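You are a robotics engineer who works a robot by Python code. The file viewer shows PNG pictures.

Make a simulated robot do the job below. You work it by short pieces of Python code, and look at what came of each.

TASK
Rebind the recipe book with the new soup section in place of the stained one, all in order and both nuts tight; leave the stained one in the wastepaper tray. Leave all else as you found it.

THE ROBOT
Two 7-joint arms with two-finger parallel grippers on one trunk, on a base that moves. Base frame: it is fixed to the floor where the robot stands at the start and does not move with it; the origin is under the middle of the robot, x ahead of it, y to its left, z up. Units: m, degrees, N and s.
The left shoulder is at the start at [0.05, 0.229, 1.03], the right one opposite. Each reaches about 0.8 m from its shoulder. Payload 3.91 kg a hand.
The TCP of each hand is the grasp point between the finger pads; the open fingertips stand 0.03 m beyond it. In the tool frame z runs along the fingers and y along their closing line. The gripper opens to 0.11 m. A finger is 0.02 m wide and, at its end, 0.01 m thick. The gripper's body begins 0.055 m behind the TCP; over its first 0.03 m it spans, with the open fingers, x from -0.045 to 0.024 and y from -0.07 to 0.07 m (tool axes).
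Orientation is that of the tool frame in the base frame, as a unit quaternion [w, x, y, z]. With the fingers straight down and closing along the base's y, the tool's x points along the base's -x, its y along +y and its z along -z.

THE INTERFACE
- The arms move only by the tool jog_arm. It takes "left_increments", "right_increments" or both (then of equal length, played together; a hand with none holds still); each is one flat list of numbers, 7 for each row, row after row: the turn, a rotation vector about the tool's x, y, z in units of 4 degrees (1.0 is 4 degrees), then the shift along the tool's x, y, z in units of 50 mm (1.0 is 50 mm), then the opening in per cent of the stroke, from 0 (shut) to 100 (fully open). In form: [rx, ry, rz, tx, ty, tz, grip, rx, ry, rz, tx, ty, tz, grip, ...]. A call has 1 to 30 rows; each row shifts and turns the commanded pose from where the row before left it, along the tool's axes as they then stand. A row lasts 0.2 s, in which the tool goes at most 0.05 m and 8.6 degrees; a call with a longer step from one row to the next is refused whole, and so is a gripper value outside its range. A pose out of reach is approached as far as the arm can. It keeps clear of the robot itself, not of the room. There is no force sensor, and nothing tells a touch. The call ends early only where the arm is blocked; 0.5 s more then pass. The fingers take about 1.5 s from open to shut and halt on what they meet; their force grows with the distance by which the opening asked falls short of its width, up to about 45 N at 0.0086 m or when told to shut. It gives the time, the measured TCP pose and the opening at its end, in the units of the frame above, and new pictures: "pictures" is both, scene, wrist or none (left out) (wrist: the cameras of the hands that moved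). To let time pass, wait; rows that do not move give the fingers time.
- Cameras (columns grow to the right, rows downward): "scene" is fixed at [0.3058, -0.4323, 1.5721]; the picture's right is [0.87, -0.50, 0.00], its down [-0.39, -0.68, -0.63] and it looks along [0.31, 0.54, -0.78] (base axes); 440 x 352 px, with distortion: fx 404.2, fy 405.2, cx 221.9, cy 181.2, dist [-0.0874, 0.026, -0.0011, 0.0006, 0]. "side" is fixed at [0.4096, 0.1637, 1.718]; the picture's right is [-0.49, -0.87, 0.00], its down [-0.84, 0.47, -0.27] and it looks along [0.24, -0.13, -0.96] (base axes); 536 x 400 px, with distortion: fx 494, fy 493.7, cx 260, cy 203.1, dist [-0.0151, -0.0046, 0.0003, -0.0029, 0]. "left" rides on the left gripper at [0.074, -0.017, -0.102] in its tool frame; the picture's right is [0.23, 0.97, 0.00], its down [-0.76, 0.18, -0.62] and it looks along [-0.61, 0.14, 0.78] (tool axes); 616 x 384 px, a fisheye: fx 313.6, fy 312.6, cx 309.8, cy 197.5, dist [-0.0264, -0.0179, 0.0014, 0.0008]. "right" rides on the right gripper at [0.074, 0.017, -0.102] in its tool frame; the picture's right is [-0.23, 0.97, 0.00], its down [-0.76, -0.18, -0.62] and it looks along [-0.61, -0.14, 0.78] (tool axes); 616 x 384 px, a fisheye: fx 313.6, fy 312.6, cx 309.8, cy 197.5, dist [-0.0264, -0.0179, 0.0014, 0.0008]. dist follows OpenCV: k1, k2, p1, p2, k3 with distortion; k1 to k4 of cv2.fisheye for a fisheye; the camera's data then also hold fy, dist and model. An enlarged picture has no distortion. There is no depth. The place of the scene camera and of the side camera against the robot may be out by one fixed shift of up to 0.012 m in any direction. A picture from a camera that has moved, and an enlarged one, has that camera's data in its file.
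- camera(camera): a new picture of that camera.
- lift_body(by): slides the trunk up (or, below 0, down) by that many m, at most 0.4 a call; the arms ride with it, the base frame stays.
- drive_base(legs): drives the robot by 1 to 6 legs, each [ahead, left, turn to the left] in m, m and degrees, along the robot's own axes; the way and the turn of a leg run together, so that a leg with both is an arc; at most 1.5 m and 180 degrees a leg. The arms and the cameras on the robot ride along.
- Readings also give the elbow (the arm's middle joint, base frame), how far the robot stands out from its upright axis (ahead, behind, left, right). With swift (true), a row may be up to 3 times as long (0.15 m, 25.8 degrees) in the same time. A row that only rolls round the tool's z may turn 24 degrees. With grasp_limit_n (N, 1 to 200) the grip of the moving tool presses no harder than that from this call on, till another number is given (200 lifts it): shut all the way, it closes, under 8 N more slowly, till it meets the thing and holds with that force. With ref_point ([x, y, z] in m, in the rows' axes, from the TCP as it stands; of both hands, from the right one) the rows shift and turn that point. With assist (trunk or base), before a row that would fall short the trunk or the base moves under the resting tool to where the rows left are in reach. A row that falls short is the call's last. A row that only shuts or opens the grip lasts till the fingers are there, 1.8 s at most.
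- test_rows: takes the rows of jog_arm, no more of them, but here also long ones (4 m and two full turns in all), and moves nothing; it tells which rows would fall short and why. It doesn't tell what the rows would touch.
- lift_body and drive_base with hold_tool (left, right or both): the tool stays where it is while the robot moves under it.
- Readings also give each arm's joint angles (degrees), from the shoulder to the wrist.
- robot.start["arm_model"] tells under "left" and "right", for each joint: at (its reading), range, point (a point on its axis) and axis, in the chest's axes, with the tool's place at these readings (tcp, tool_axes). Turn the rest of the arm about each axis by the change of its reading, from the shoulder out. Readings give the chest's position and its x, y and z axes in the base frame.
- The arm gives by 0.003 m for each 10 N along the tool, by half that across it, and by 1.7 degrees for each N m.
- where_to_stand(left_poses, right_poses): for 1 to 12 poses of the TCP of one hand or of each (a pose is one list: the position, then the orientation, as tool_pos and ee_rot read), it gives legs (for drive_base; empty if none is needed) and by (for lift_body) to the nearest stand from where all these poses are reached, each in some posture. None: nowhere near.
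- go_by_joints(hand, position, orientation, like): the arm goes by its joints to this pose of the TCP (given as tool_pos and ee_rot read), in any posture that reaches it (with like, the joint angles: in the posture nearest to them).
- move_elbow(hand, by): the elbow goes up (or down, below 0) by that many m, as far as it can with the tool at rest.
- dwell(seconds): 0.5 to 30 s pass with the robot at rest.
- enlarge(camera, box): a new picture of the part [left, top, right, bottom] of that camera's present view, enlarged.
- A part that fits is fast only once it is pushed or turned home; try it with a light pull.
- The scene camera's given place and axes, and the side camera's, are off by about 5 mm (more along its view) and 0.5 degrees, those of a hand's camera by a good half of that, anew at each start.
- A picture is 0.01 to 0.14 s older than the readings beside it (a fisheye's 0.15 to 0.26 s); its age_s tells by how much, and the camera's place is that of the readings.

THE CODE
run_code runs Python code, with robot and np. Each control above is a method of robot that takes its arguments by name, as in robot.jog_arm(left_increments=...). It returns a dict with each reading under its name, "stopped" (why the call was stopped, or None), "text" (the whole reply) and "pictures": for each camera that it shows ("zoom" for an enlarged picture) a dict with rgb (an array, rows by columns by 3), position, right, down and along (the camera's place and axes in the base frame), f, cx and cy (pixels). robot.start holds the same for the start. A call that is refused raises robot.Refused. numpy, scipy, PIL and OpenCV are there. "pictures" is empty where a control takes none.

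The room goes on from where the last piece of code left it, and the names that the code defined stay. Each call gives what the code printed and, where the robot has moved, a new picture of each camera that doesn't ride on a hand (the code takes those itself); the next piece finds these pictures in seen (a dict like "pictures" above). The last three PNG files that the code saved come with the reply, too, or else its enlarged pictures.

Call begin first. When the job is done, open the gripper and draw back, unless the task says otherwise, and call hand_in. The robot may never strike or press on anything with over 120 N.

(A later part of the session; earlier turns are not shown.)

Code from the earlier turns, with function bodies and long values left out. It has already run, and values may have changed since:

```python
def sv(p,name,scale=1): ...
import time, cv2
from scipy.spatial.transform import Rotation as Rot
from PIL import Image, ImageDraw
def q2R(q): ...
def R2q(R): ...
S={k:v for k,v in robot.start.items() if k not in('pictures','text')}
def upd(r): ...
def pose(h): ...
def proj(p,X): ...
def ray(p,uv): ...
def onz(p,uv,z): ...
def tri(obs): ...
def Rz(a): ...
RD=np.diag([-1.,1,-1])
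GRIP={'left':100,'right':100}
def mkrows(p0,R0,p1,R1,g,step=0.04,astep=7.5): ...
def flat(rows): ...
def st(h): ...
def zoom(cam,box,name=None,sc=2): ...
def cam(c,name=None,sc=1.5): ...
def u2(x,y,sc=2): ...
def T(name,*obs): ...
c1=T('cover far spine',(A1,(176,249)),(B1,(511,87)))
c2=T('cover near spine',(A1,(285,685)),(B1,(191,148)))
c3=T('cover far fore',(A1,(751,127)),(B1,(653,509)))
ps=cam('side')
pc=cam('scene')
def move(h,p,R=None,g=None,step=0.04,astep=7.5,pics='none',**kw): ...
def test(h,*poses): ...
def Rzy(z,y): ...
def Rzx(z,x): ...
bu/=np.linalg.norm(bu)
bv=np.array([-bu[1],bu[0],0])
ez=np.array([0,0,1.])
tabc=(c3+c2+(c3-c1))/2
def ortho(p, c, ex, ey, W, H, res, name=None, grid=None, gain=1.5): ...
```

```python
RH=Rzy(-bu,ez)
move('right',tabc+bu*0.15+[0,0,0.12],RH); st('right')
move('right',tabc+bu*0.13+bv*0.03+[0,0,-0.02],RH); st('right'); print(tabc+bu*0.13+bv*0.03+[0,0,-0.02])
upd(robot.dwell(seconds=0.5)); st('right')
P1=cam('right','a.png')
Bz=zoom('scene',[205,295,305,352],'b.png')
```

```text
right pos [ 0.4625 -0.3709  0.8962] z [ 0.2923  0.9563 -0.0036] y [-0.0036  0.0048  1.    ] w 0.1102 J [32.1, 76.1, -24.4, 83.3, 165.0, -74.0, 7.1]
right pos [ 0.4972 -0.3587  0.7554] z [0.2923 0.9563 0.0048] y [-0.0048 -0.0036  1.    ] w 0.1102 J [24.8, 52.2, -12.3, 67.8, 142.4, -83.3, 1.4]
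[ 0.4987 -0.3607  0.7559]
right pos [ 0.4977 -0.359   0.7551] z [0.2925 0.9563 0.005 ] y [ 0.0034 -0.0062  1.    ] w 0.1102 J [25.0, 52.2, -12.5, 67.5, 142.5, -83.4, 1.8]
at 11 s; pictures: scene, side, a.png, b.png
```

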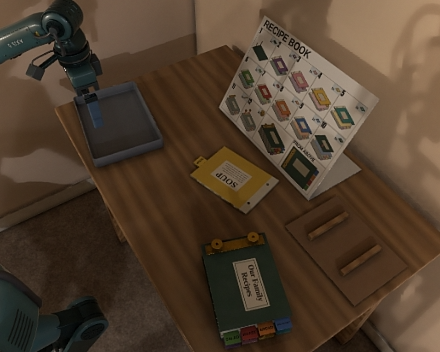

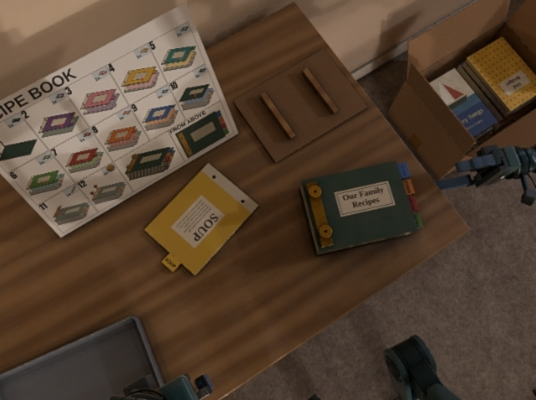

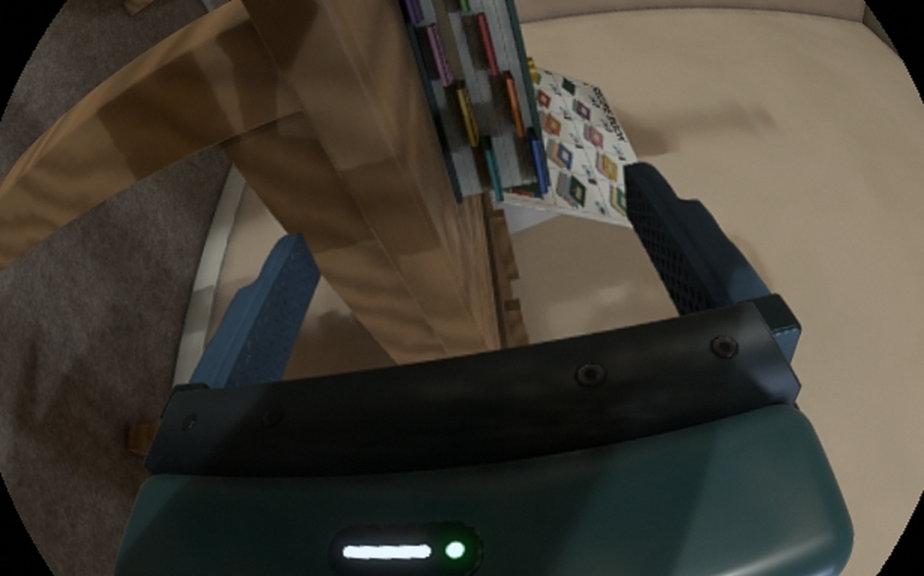

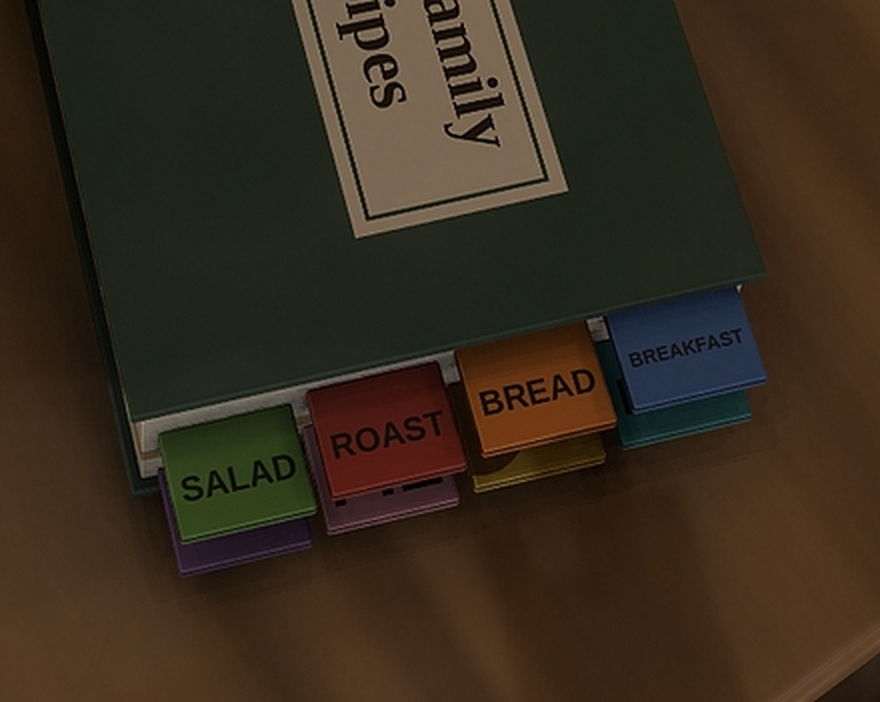

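```python
move('right',tabc+bu*0.14-bv*0.07+[0,0,-0.02],RH); upd(robot.dwell(seconds=0.5)); st('right')
P2=cam('right','a.png')
def zoomat(c,X,half,name=None,sc=2):
    p=cam(c); uv=proj(p,X)[0]; H,W=p['rgb'].shape[:2]; hy=half*H/W
    x=np.clip(uv[0],half,W-half); y=np.clip(uv[1],hy,H-hy)
    return zoom(c,[x-half,y-hy,x+half,y+hy],name,sc)
Z2=zoomat('right',tabc+[0,0,-0.025],170,'b.png',1.7)
print({k:v for k,v in Z2.items() if k!='rgb'},Z2['rgb'].shape)
ortho(Z2,tabc*[1,1,0]+[0,0,0.75],bv,ez,0.2,0.12,0.0002,'c.png',0.01,1.8);
```

```text
right pos [ 0.4006 -0.3409  0.7523] z [0.2882 0.9575 0.0046] y [-0.0034 -0.0038  1.    ] w 0.1102 J [-6.1, 52.6, 12.1, 92.3, 142.1, -78.9, 4.9]
{'position': array([ 0.303 , -0.4162,  0.7702]), 'right': array([ 0.2156, -0.0689,  0.9741]), 'down': array([ 0.5512, -0.8148, -0.1797]), 'along': array([ 0.8061,  0.5757, -0.1376]), 'f': 451.9, 'cx': 274.8, 'cy': 391.0, 'age_s': 0.213} (616, 616, 3)
at 13 s; pictures: scene, side, a.png, b.png, c.png
```

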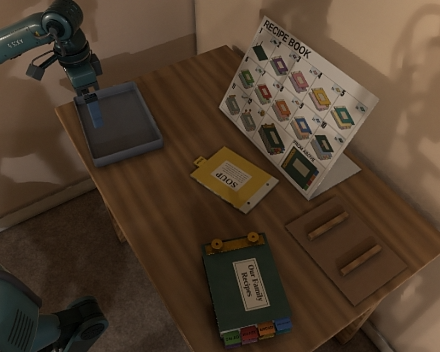

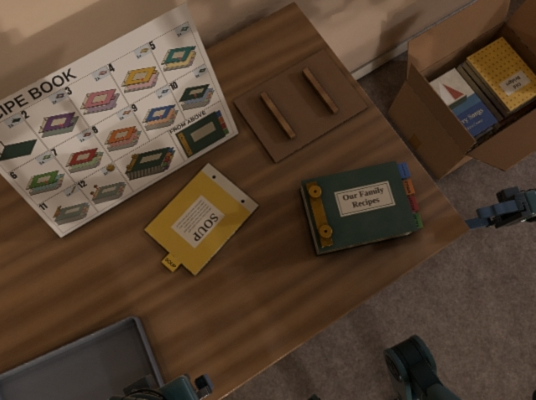

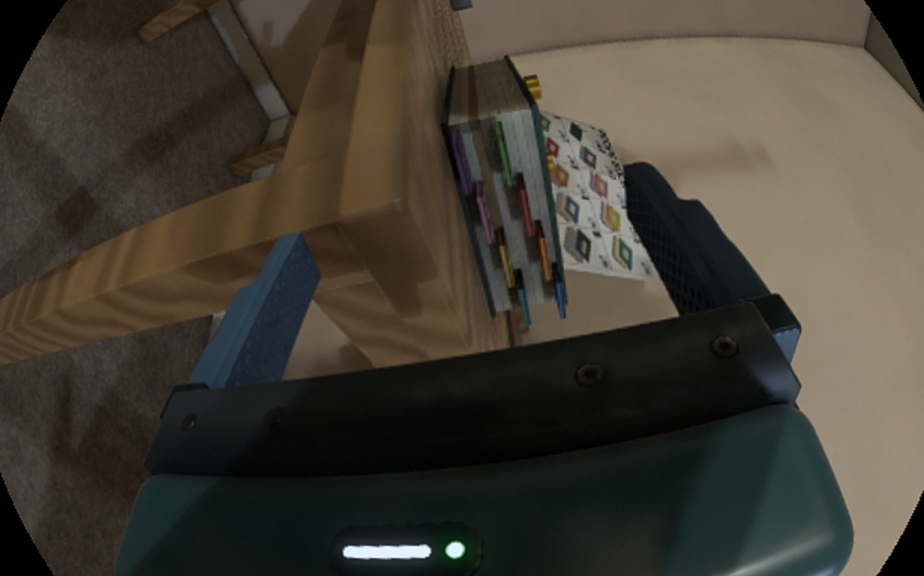

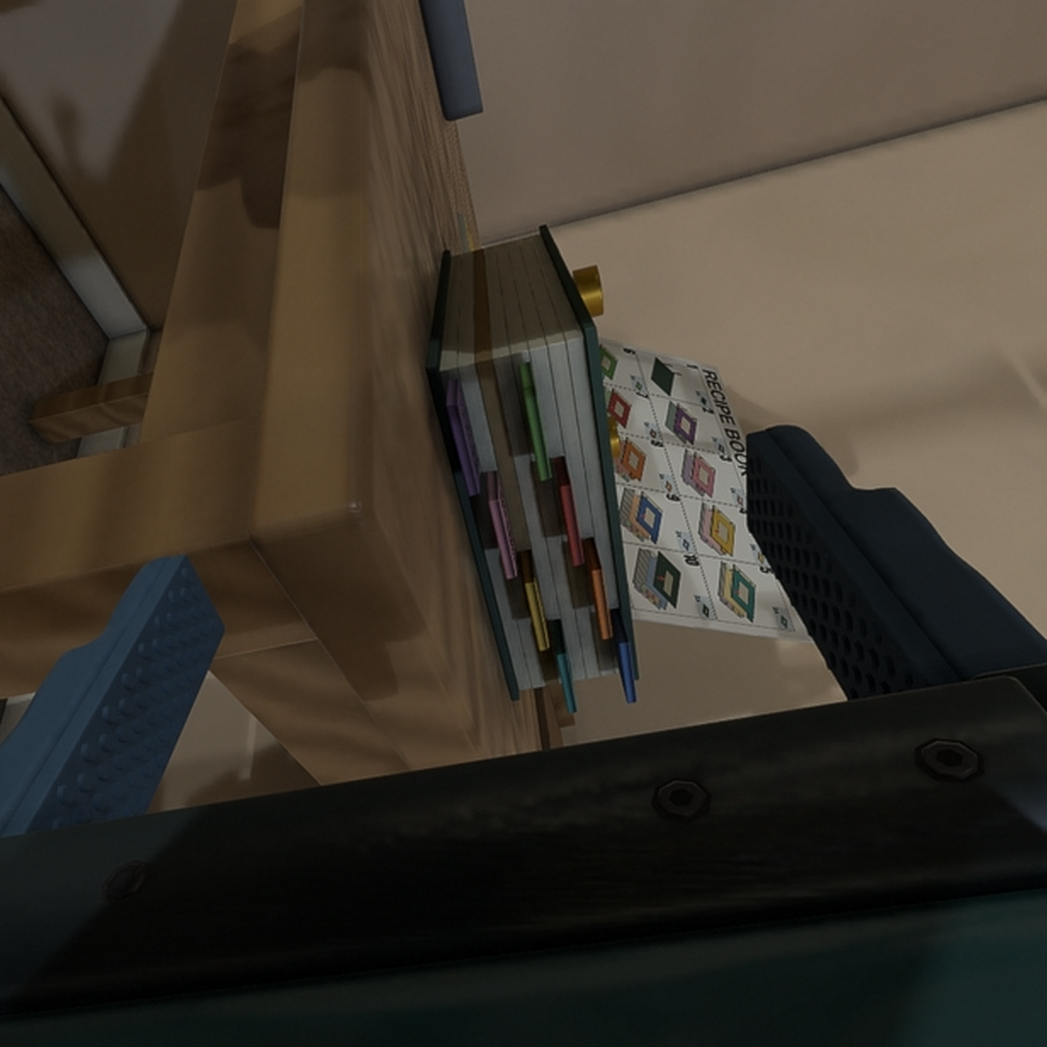

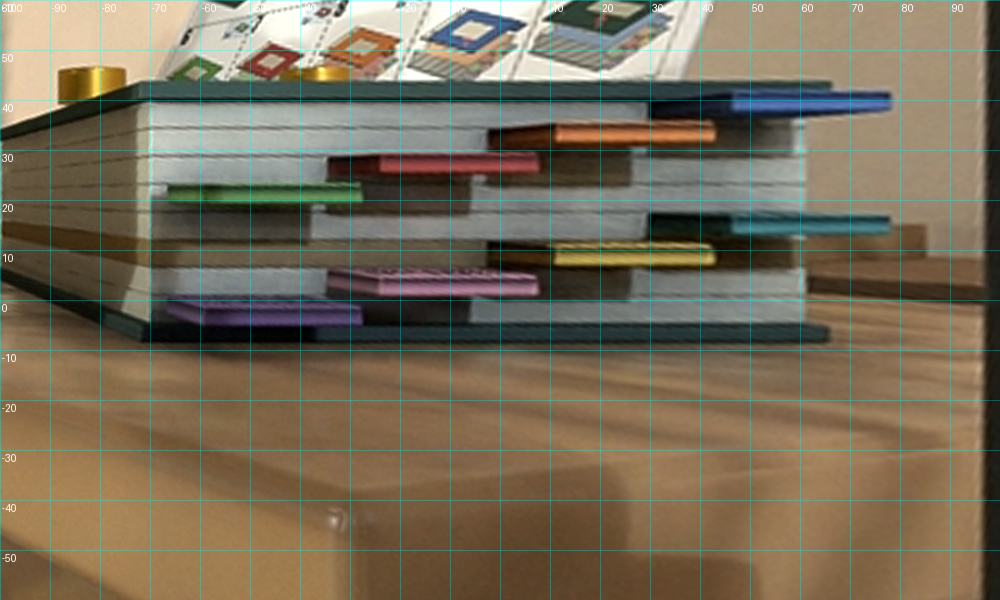

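```python
VIEWS=[]
def grab(c,pts,half=60,wide=None):
    v={'cam':c,'pics':[],'pose':pose(c) if c in('left','right') else None,'full':cam(c)}
    for X in pts:
        uv=proj(v['full'],X)[0]; H,W=v['full']['rgb'].shape[:2]
        if 10<uv[0]<W-10 and 10<uv[1]<H-10:
            x=np.clip(uv[0],half,W-half); y=np.clip(uv[1],half,H-half)
            v['pics'].append(zoom(c,[x-half,y-half,x+half,y+half]))
    VIEWS.append(v); return v
def down(yaw): return Rz(yaw)@RD
move('right',tabc+bu*0.2+[0,0,0.12],RH)
PB=[np.array([0.56,-0.055,0.81]),np.array([0.545,-0.15,0.79]),np.array([0.68,0.15,0.74]),np.array([0.71,0.07,0.74])]
test('left',([0.55,0.1,0.95],down(0)),([0.58,-0.08,0.95],down(0)),([0.58,-0.08,0.95],down(-60)),([0.55,-0.08,0.95],down(60)))
move('left',[0.55,0.1,0.95],down(0)); st('left'); v=grab('left',PB); sv(v['full'],'a.png')
move('left',[0.57,-0.08,0.95],down(0)); st('left'); v=grab('left',PB); sv(v['full'],'b.png'); sv(v['pics'][0],'c.png')
```

```text
STOPPED stopped in row 3 (right hand): the arm was blocked; the commanded pose is now the measured one
left hand would fall short: row 2, 3, 4, 5, 6, 7 (row 2: the arm is stretched; short by 0.067 m and 0.0 degrees; the last pose is in reach with the trunk moved by 0.05 m; with assist the robot looks for a place from which the rows are in reach)
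left pos [0.5491 0.1    0.9524] z [ 0.  0. -1.] y [-0.002  1.     0.   ] w 0.1101 J [121.0, 12.5, -106.1, 54.4, -60.4, 100.8, -139.5]
left pos [ 0.5604 -0.0281  0.9477] z [ 0.  0. -1.] y [-0.002  1.     0.   ] w 0.1101 J [114.2, -20.4, -105.3, 9.6, -62.6, 108.4, -148.6]
at 18 s; pictures: scene, side, a.png, b.png, c.png
```

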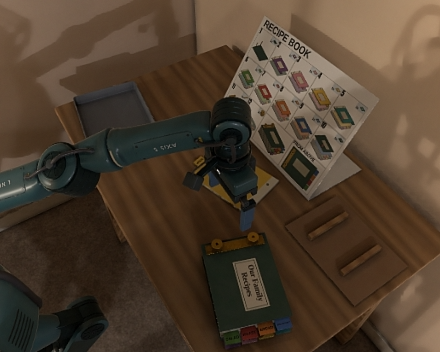

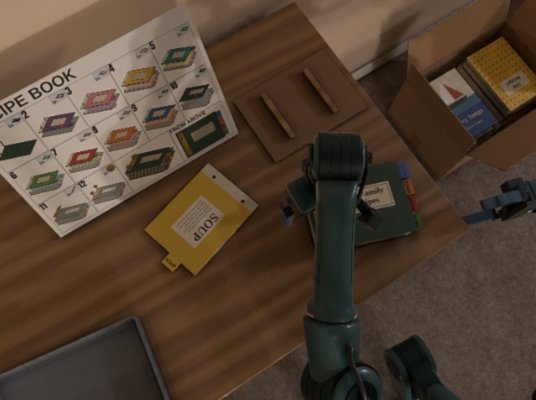

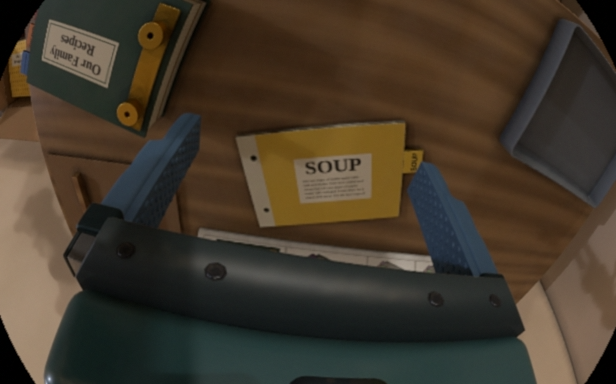

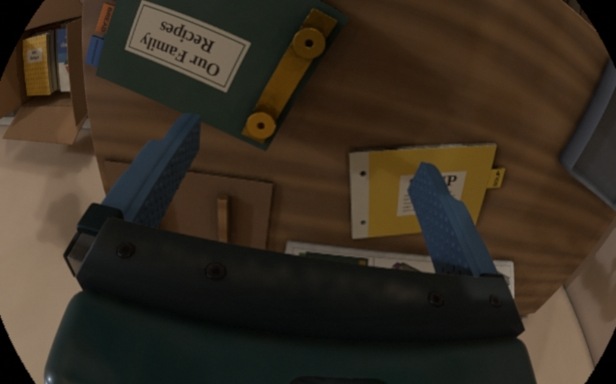

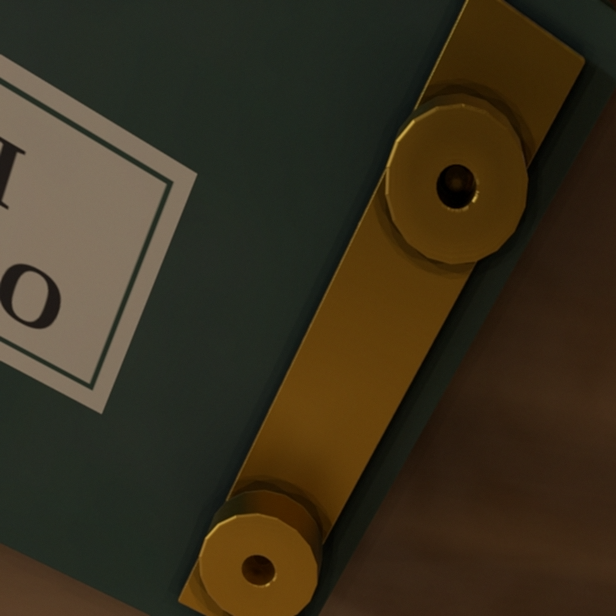

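```python
st('right'); print(S['right_elbow'],S['chest position'],S['robot x, y, heading'])
cam('right','a.png'); zoom('side',[420,140,536,270],'b.png',1.5)
A1b=zoom('scene',[180,215,320,352],'c.png')
```

```text
right pos [ 0.41   -0.3501  0.7706] z [ 0.2549  0.9668 -0.0198] y [0.0467 0.0082 0.9989] w 0.1102 J [-1.6, 55.1, 10.6, 90.1, 142.6, -81.3, 9.8]
[0.0652, -0.4865, 0.7451] [-0.0002, 0.0006, 0.9232] [-0.0, -0.001, -0.1]
at 18 s; pictures: a.png, b.png, c.png
```

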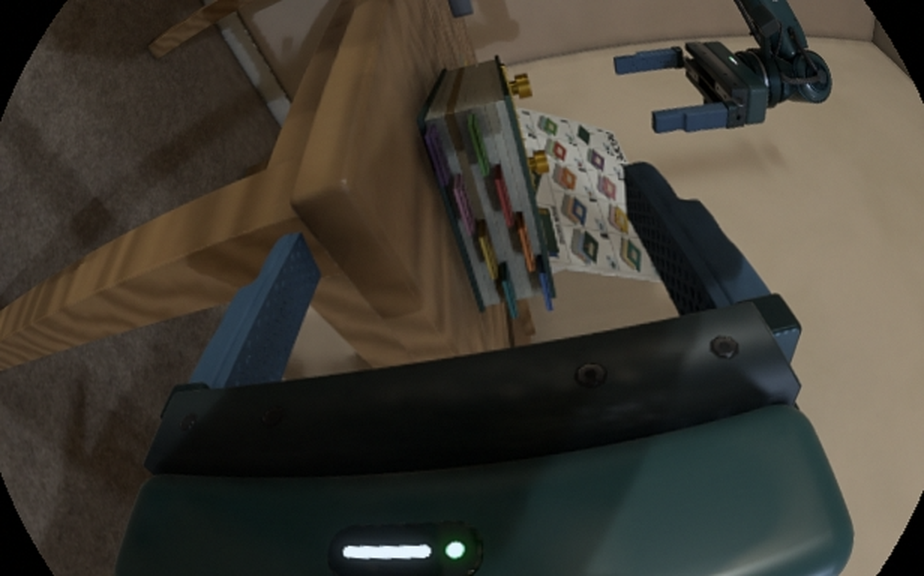

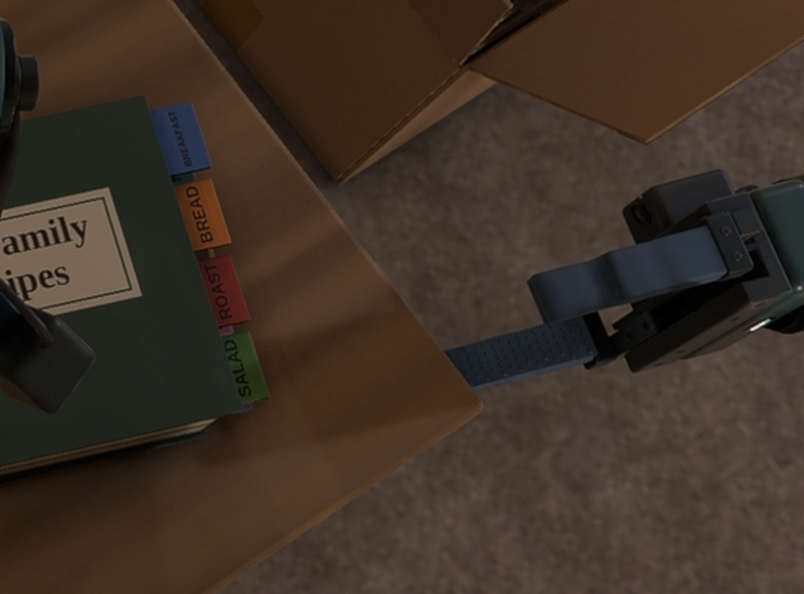

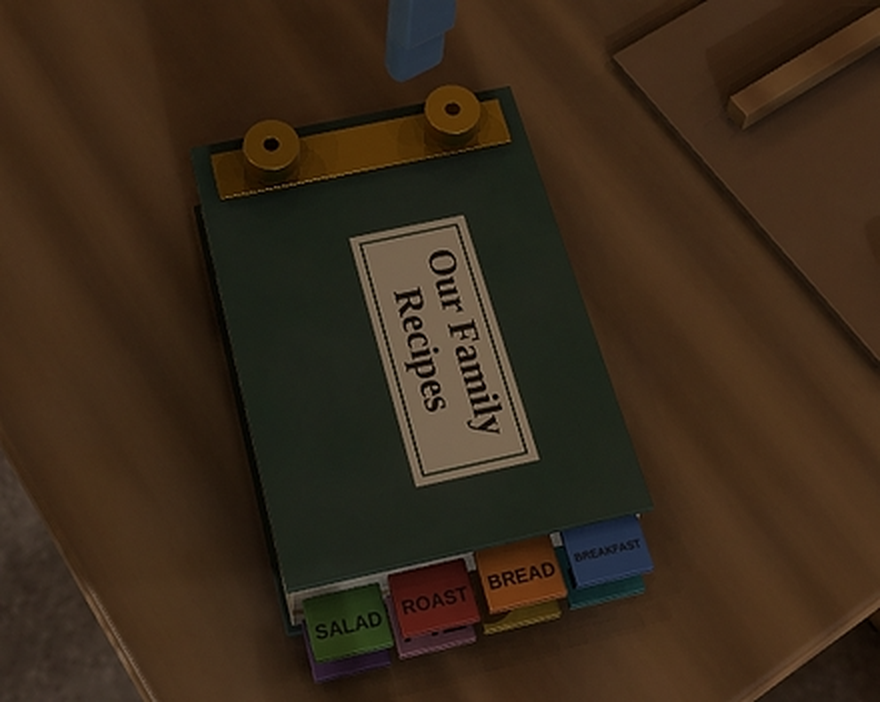

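```python
def move(h,p,R=None,g=None,step=0.04,astep=7.5,pics='none',ok=False,**kw):
    p0,R0=pose(h)
    if R is None: R=R0
    if g is not None: GRIP[h]=g
    rows=mkrows(p0,R0,np.array(p,float),R,GRIP[h],step,astep)
    for i in range(0,len(rows),30):
        r=upd(robot.jog_arm(**{h+'_increments':flat(rows[i:i+30])},pictures=pics,**kw))
        if r['stopped']:
            print('STOPPED',r['stopped'])
            if not ok: raise RuntimeError(r['stopped'])
            break
    e=np.linalg.norm(pose(h)[0]-np.array(p))
    if e>0.012 and not ok: raise RuntimeError('short by %.3f: %s'%(e,r['text']))
    return r
p,R=pose('right')
move('right',p+[0,-0.003,-0.008],RH,step=0.01); st('right')
move('right',p+[0,-0.08,-0.008],RH,step=0.02); st('right')
move('right',p+[0.03,-0.09,0.13],RH); st('right')
move('left',[0.48,0.0,0.95],down(0)); st('left'); v=grab('left',PB); sv(v['full'],'a.png')
test('left',([0.52,0.0,0.93],down(-60)))
test('left',([0.52,0.0,0.93],down(60)))
```

```text
right pos [ 0.4091 -0.3498  0.7608] z [ 0.2923  0.9563 -0.0008] y [-0.004  0.002  1.   ] w 0.1102 J [-3.3, 53.0, 12.2, 90.4, 141.6, -80.1, 6.5]
right pos [ 0.4101 -0.4301  0.7636] z [ 0.2923  0.9563 -0.0008] y [-0.004  0.002  1.   ] w 0.1102 J [3.5, 56.4, 12.3, 72.8, 143.4, -94.0, 3.3]
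right pos [ 0.4394 -0.4395  0.8983] z [ 0.2923  0.9563 -0.002 ] y [0.0044 0.0008 1.    ] w 0.1102 J [23.5, 62.8, 7.9, 72.2, 145.0, -93.6, 21.1]
left pos [ 0.4817 -0.0001  0.9532] z [ 0.002  0.    -1.   ] y [-0.002  1.    -0.   ] w 0.1101 J [123.9, 5.9, -102.1, 65.2, -56.2, 97.2, -122.1]
left hand would fall short: row 2 (row 2: joint 6, 7 at its end (1 is at the shoulder); short by 0.008 m and 11.0 degrees; another posture of the arm reaches the last pose; with assist the robot looks for a place from which the rows are in reach)
every row is in reach
at 24 s; pictures: scene, side, a.png
```

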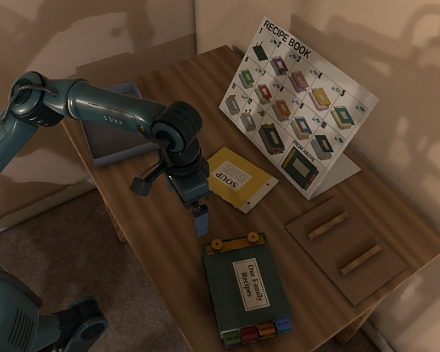

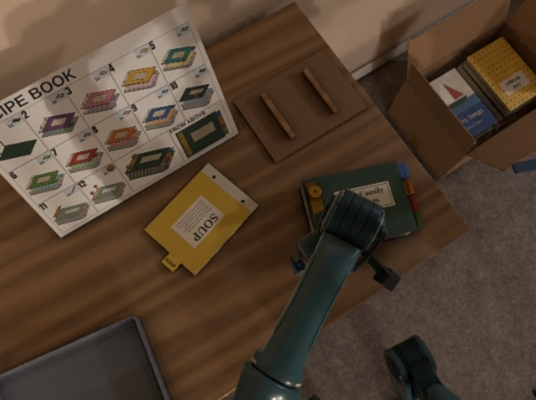

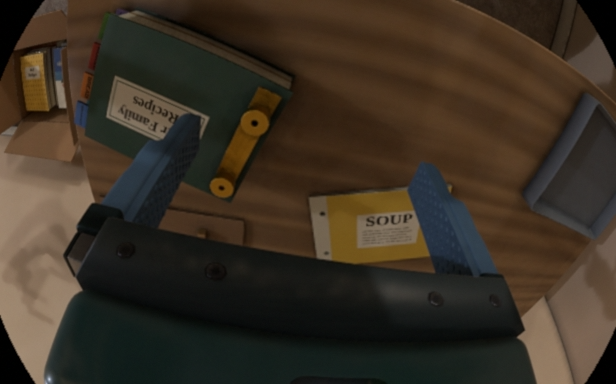

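```python
r=upd(robot.drive_base(legs=[[0.07,-0.13,0]])); print(r['text'])
```

```text
clock: 25.6
left_tool_pos: [0.5502, -0.1278, 0.9529]
left_ee_rot: [0.0, 0.003, 1.0, 0.0]
left_width: 0.1101
left_joint angles: [123.8, 5.9, -102.0, 65.2, -56.3, 97.2, -122.6]
left_elbow: [0.3795, 0.1121, 1.0925]
right_tool_pos: [0.5086, -0.5694, 0.8993]
right_ee_rot: [0.104, 0.104, 0.699, 0.7]
right_width: 0.1102
right_joint angles: [23.3, 62.7, 8.1, 72.1, 145.0, -93.6, 20.8]
right_elbow: [0.1909, -0.6348, 0.8061]
trunk travel left (down, up): [-0.145, 0.358]
robot x, y, heading: [0.0672, -0.13, 0.0]
stands out: [0.529, 0.295, 0.31, 0.668]
chest position: [0.0683, -0.1295, 0.9245]
chest axes: [[1.0, 0.0014, 0.0001], [-0.0014, 1.0, -0.0002], [-0.0001, 0.0002, 1.0]]
at 26 s; pictures: scene, side
```

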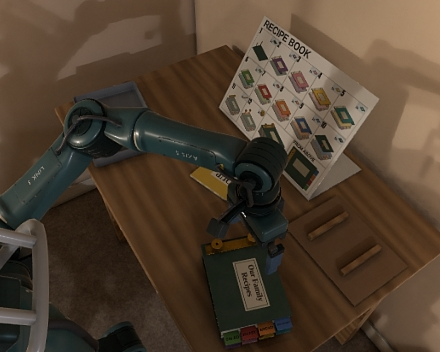

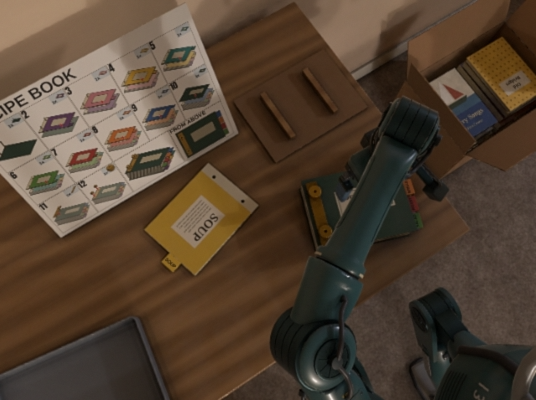

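```python
AM=robot.start['arm_model']
def fk(h,J,chest=None,all=False):
    m=AM[h]; R=np.eye(3); t=np.zeros(3); pts=[]
    for i in range(7):
        a=np.array(m['axis'][i]); p=np.array(m['point'][i]); pts.append(R@p+t)
        Ri=Rot.from_rotvec(a/np.linalg.norm(a)*np.radians(J[i]-m['at'][i])).as_matrix()
        t=t+R@(p-Ri@p); R=R@Ri
    c=np.array(S['chest position'] if chest is None else chest); C=np.array(S['chest axes']).T
    P=C@(R@np.array(m['tcp'])+t)+c; RR=C@R@np.array(m['tool_axes']).T
    return (P,RR,[C@q+c for q in pts]) if all else (P,RR)
for h in('left','right'):
    P,R=fk(h,S[h+'_joint angles']); p,R0=pose(h); print(P-p,np.degrees(Rot.from_matrix(R@R0.T).as_rotvec()))
VIEWS=[]
v=grab('left',PB)
upd(robot.lift_body(by=0.06)); st('left'); st('right')
def dirv(a,pit=0):
    a=np.radians(a); t=np.radians(pit); return np.array([np.cos(a)*np.cos(t),np.sin(a)*np.cos(t),-np.sin(t)])
RW=Rzy(dirv(98),ez)
test('right',([0.58,-0.42,0.9],RW),([0.575,-0.37,0.775],RW),([0.56,-0.26,0.79],Rzy(dirv(98,6),ez)),([0.56,-0.26,0.9],RW),([0.5,-0.6,0.9],Rzy(dirv(60),ez)))
for i,(p,y) in enumerate([([0.55,-0.12,0.97],60),([0.56,-0.12,0.96],120),([0.58,0.05,0.96],170),([0.6,0.1,0.95],90),([0.6,0.05,0.93],0),([0.5,-0.05,0.93],-30)]):
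    test('left',(p,down(y)))
    move('left',p,down(y)); st('left'); v=grab('left',PB)
ims=[np.asarray(v['full']['rgb']) for v in VIEWS[1:7]]
Image.fromarray(np.vstack([np.hstack(ims[0:2]),np.hstack(ims[2:4]),np.hstack(ims[4:6])]).astype(np.uint8)).save('a.png')
```

```text
[ 0.0002 -0.0016 -0.0003] [-0.0216 -0.083  -0.0405]
[-0.0001 -0.0005 -0.    ] [ 0.0573  0.0627 -0.0627]
left pos [ 0.551  -0.1278  1.0117] z [ 0.  0. -1.] y [0.006 1.    0.   ] w 0.1101 J [123.9, 6.0, -102.1, 65.3, -56.2, 97.1, -122.6]
right pos [ 0.509  -0.57    0.9573] z [0.2909 0.9567 0.001 ] y [ 0.0026 -0.0018  1.    ] w 0.1102 J [23.2, 62.6, 8.1, 72.1, 144.9, -93.7, 20.8]
every row is in reach
every row is in reach
left pos [ 0.5496 -0.1216  0.972 ] z [-0.001   0.0017 -1.    ] y [-0.8647  0.5023  0.0017] w 0.1101 J [126.1, 7.1, -111.9, 72.1, -51.1, 87.8, -63.2]
every row is in reach
left pos [ 0.5609 -0.1207  0.9598] z [-0.0003 -0.0045 -1.    ] y [-0.8669 -0.4985  0.0025] w 0.1101 J [130.4, 3.7, -122.9, 70.8, -41.8, 81.5, -9.1]
every row is in reach
left pos [0.5787 0.0515 0.9589] z [ 0.004  -0.0003 -1.    ] y [-0.1694 -0.9855 -0.0003] w 0.1101 J [131.7, 27.9, -125.6, 80.9, -52.4, 84.8, 29.8]
every row is in reach
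left pos [0.5995 0.0993 0.9524] z [ 0.     -0.0028 -1.    ] y [-1.     -0.0028  0.    ] w 0.1101 J [122.9, 34.2, -115.1, 75.4, -62.8, 92.2, -54.3]
every row is in reach
left pos [0.6003 0.0506 0.9283] z [-0.002  0.004 -1.   ] y [0.004 1.    0.004] w 0.1101 J [115.3, 30.5, -105.8, 76.5, -68.5, 93.0, -136.8]
every row is in reach
left pos [ 0.4979 -0.0487  0.93  ] z [ 0.0044  0.0009 -1.    ] y [0.5041 0.8637 0.003 ] w 0.1101 J [117.3, 27.0, -99.3, 98.2, -65.9, 90.1, -141.0]
at 41 s; pictures: scene, side, a.png
```

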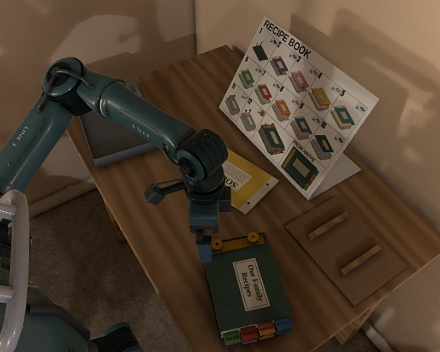

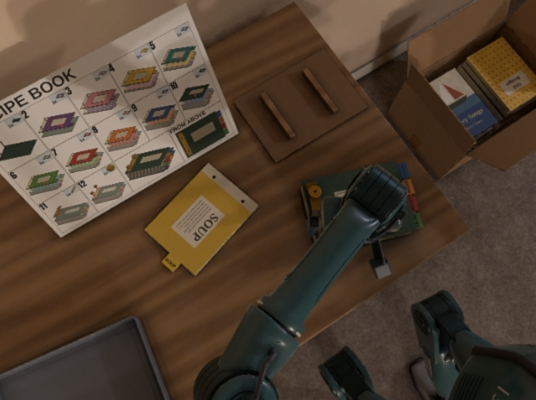

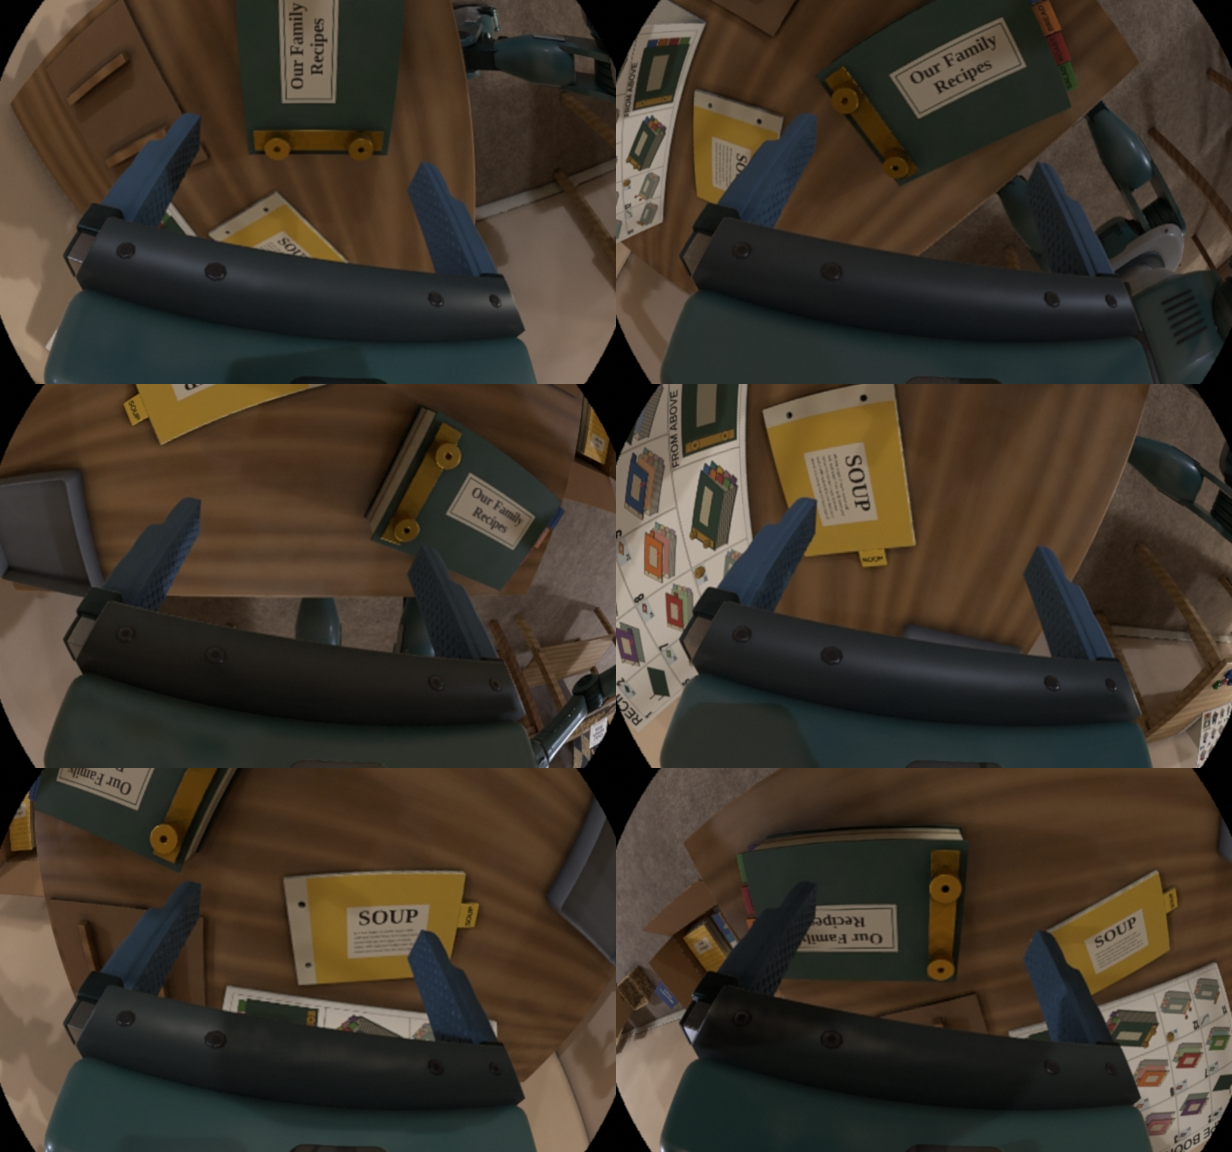

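```python
move('left',[0.45,0.25,1.02],down(0))
for i,(p,R) in enumerate([([0.47,-0.33,0.97],Rzy(dirv(100,25),ez)),([0.52,-0.2,0.97],Rzy(dirv(110,45),ez)),([0.5,-0.12,0.96],down(0)),([0.6,0.0,0.96],down(30)),([0.55,-0.12,0.96],down(80)),([0.52,-0.12,0.96],down(-40))]):
    test('right',(p,R))
    move('right',p,R); st('right'); v=grab('right',PB)
ims=[np.asarray(v['full']['rgb']) for v in VIEWS[7:13]]
Image.fromarray(np.vstack([np.hstack(ims[0:2]),np.hstack(ims[2:4]),np.hstack(ims[4:6])]).astype(np.uint8)).save('a.png')
```

```text
every row is in reach
right pos [ 0.4686 -0.3314  0.9686] z [-0.1627  0.8927 -0.4202] y [-0.0734  0.4137  0.9074] w 0.1102 J [48.5, 52.7, -19.6, 103.2, 129.6, -91.5, 40.9]
every row is in reach
right pos [ 0.5199 -0.1999  0.9712] z [-0.2389  0.6638 -0.7087] y [-0.2381  0.6675  0.7055] w 0.1102 J [74.2, 27.9, -41.9, 89.1, 110.2, -100.4, 46.2]
every row is in reach
right pos [ 0.5005 -0.1194  0.9604] z [ 0.002  0.    -1.   ] y [-0.002  1.    -0.   ] w 0.1102 J [106.4, 11.0, -80.5, 84.2, 105.0, -103.7, 76.3]
right hand would fall short: row 1 (row 1: joint 2 at its end (1 is at the shoulder); short by 0.017 m and 3.0 degrees; the last pose is in reach with the trunk moved by 0.1 m; with assist the robot looks for a place from which the rows are in reach)
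Traceback (most recent call last):
  File "code18", line 5, in <module>
    move('right',p,R); st('right'); v=grab('right',PB)
    ~~~~^^^^^^^^^^^^^
  File "code15", line 14, in move
    if e>0.012 and not ok: raise RuntimeError('short by %.3f: %s'%(e,r['text']))
                           ^^^^^^^^^^^^^^^^^^^^^^^^^^^^^^^^^^^^^^^^^^^^^^^^^^^^^
RuntimeError: short by 0.017: clock: 50.0
left_tool_pos: [0.4512, 0.2483, 1.0184]
left_ee_rot: [-0.002, -0.002, 1.0, 0.001]
left_width: 0.1101
left_joint angles: [133.9, 68.4, -103.1, 99.3, -69.0, 114.9, -146.1]
left_elbow: [0.2179, 0.3802, 1.0741]
right_tool_pos: [0.5905, -0.0143, 0.9591]
right_ee_rot: [0.002, -0.232, 0.973, 0.001]
right_width: 0.1102
right_joint angles: [108.4, -22.8, -87.9, 23.8, 101.7, -103.1, 21.7]
right_elbow: [0.3813, -0.2184, 1.0721]
right hand out of reach, approached as far as the arm can: row 4 (row 4: joint 2 at its end (1 is at the shoulder); short by 0.019 m and 3.0 degrees)
right joints allow a turn about the tool's z of: [150.0, -190.0]
trunk travel left (down, up): [-0.205, 0.298]
robot x, y, heading: [0.0673, -0.1303, 0.0]
stands out: [0.57, 0.295, 0.574, 0.295]
chest position: [0.068, -0.1295, 0.9875]
chest axes: [[1.0, 0.0014, 0.0001], [-0.0014, 1.0, 0.0], [-0.0001, 0.0, 1.0]]
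at 50 s; pictures: scene, side, 144_zoom.png, 145_zoom.png, 146_zoom.png
```

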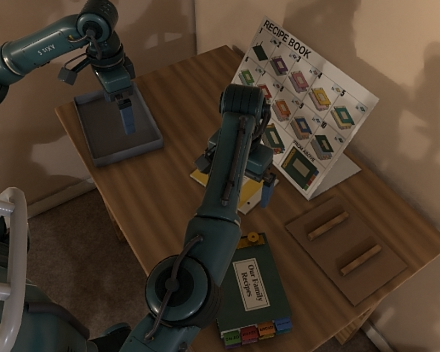

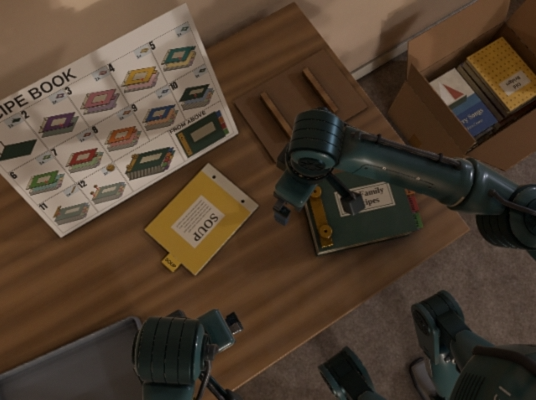

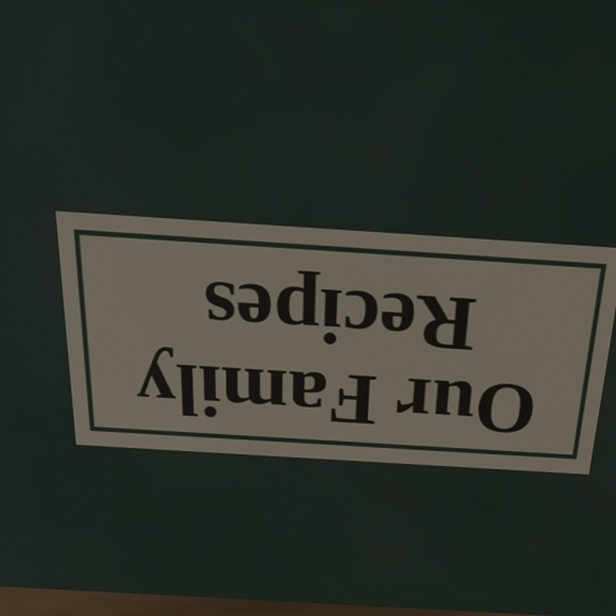

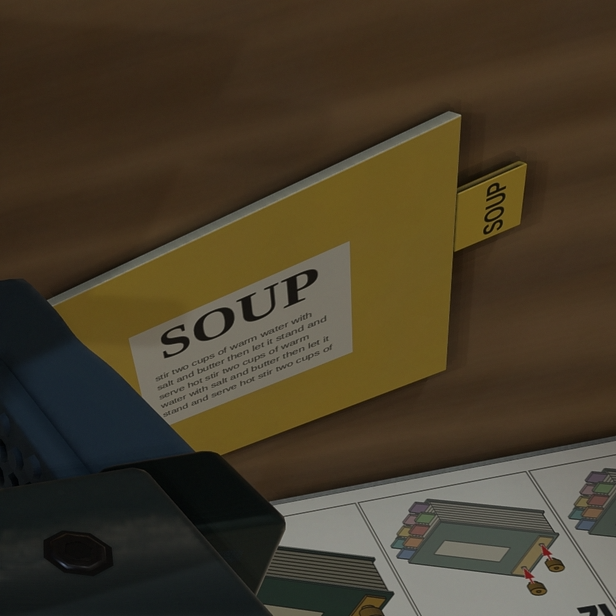

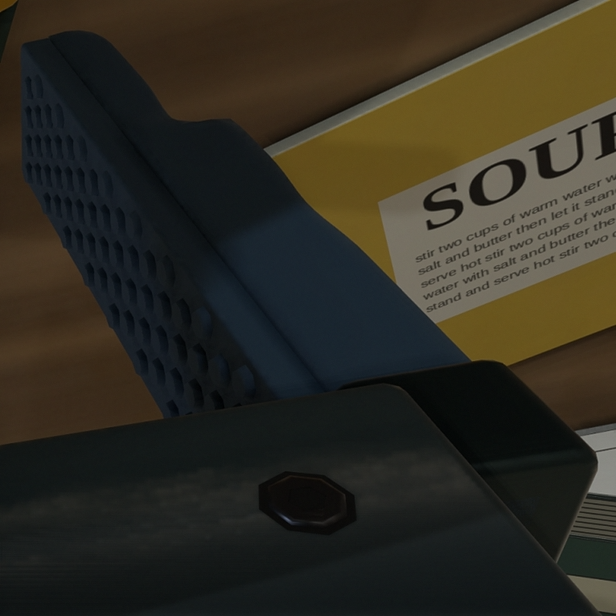

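```python
v=grab('right',PB)
for i,(p,R) in enumerate([([0.55,-0.12,0.96],down(80)),([0.52,-0.15,0.96],down(20)),([0.52,-0.13,0.96],down(-40))]):
    move('right',p,R); st('right'); v=grab('right',PB)
move('right',[0.5,-0.35,0.96],Rzy(dirv(100,45),ez))
move('right',[0.5,-0.52,0.92],Rzy(dirv(80,0),ez)); st('right')
v=grab('side',PB,40); v=grab('scene',PB,36)
print(len(VIEWS),[(v['cam'],len(v['pics'])) for v in VIEWS])
ims=[np.asarray(v['full']['rgb']) for v in VIEWS[7:13]]
Image.fromarray(np.vstack([np.hstack(ims[0:2]),np.hstack(ims[2:4]),np.hstack(ims[4:6])]).astype(np.uint8)).save('a.png')
```

```text
right pos [ 0.548  -0.1198  0.9583] z [ 0.0013 -0.0015 -1.    ] y [-0.9846  0.1748 -0.0015] w 0.1102 J [107.1, 7.8, -84.3, 71.9, 104.0, -102.6, -13.3]
right pos [ 0.5199 -0.148   0.963 ] z [-0.0007  0.0039 -1.    ] y [-0.3445  0.9388  0.0039] w 0.1102 J [111.3, 15.4, -88.0, 83.4, 109.8, -99.5, 50.1]
right pos [ 0.5204 -0.1319  0.9602] z [-0.0021 -0.0056 -1.    ] y [ 0.646   0.7633 -0.0056] w 0.1102 J [115.6, 12.0, -94.7, 81.0, 114.5, -95.0, 109.4]
right pos [ 0.4984 -0.5215  0.921 ] z [ 0.1733  0.9848 -0.0074] y [0.0048 0.0067 1.    ] w 0.1102 J [23.7, 75.4, -18.2, 78.7, 165.0, -86.4, 3.6]
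16 [('left', 4), ('left', 4), ('left', 4), ('left', 2), ('left', 2), ('left', 3), ('left', 4), ('right', 4), ('right', 4), ('right', 4), ('right', 3), ('right', 4), ('right', 4), ('right', 3), ('side', 4), ('scene', 4)]
at 61 s; pictures: scene, side, a.png
```

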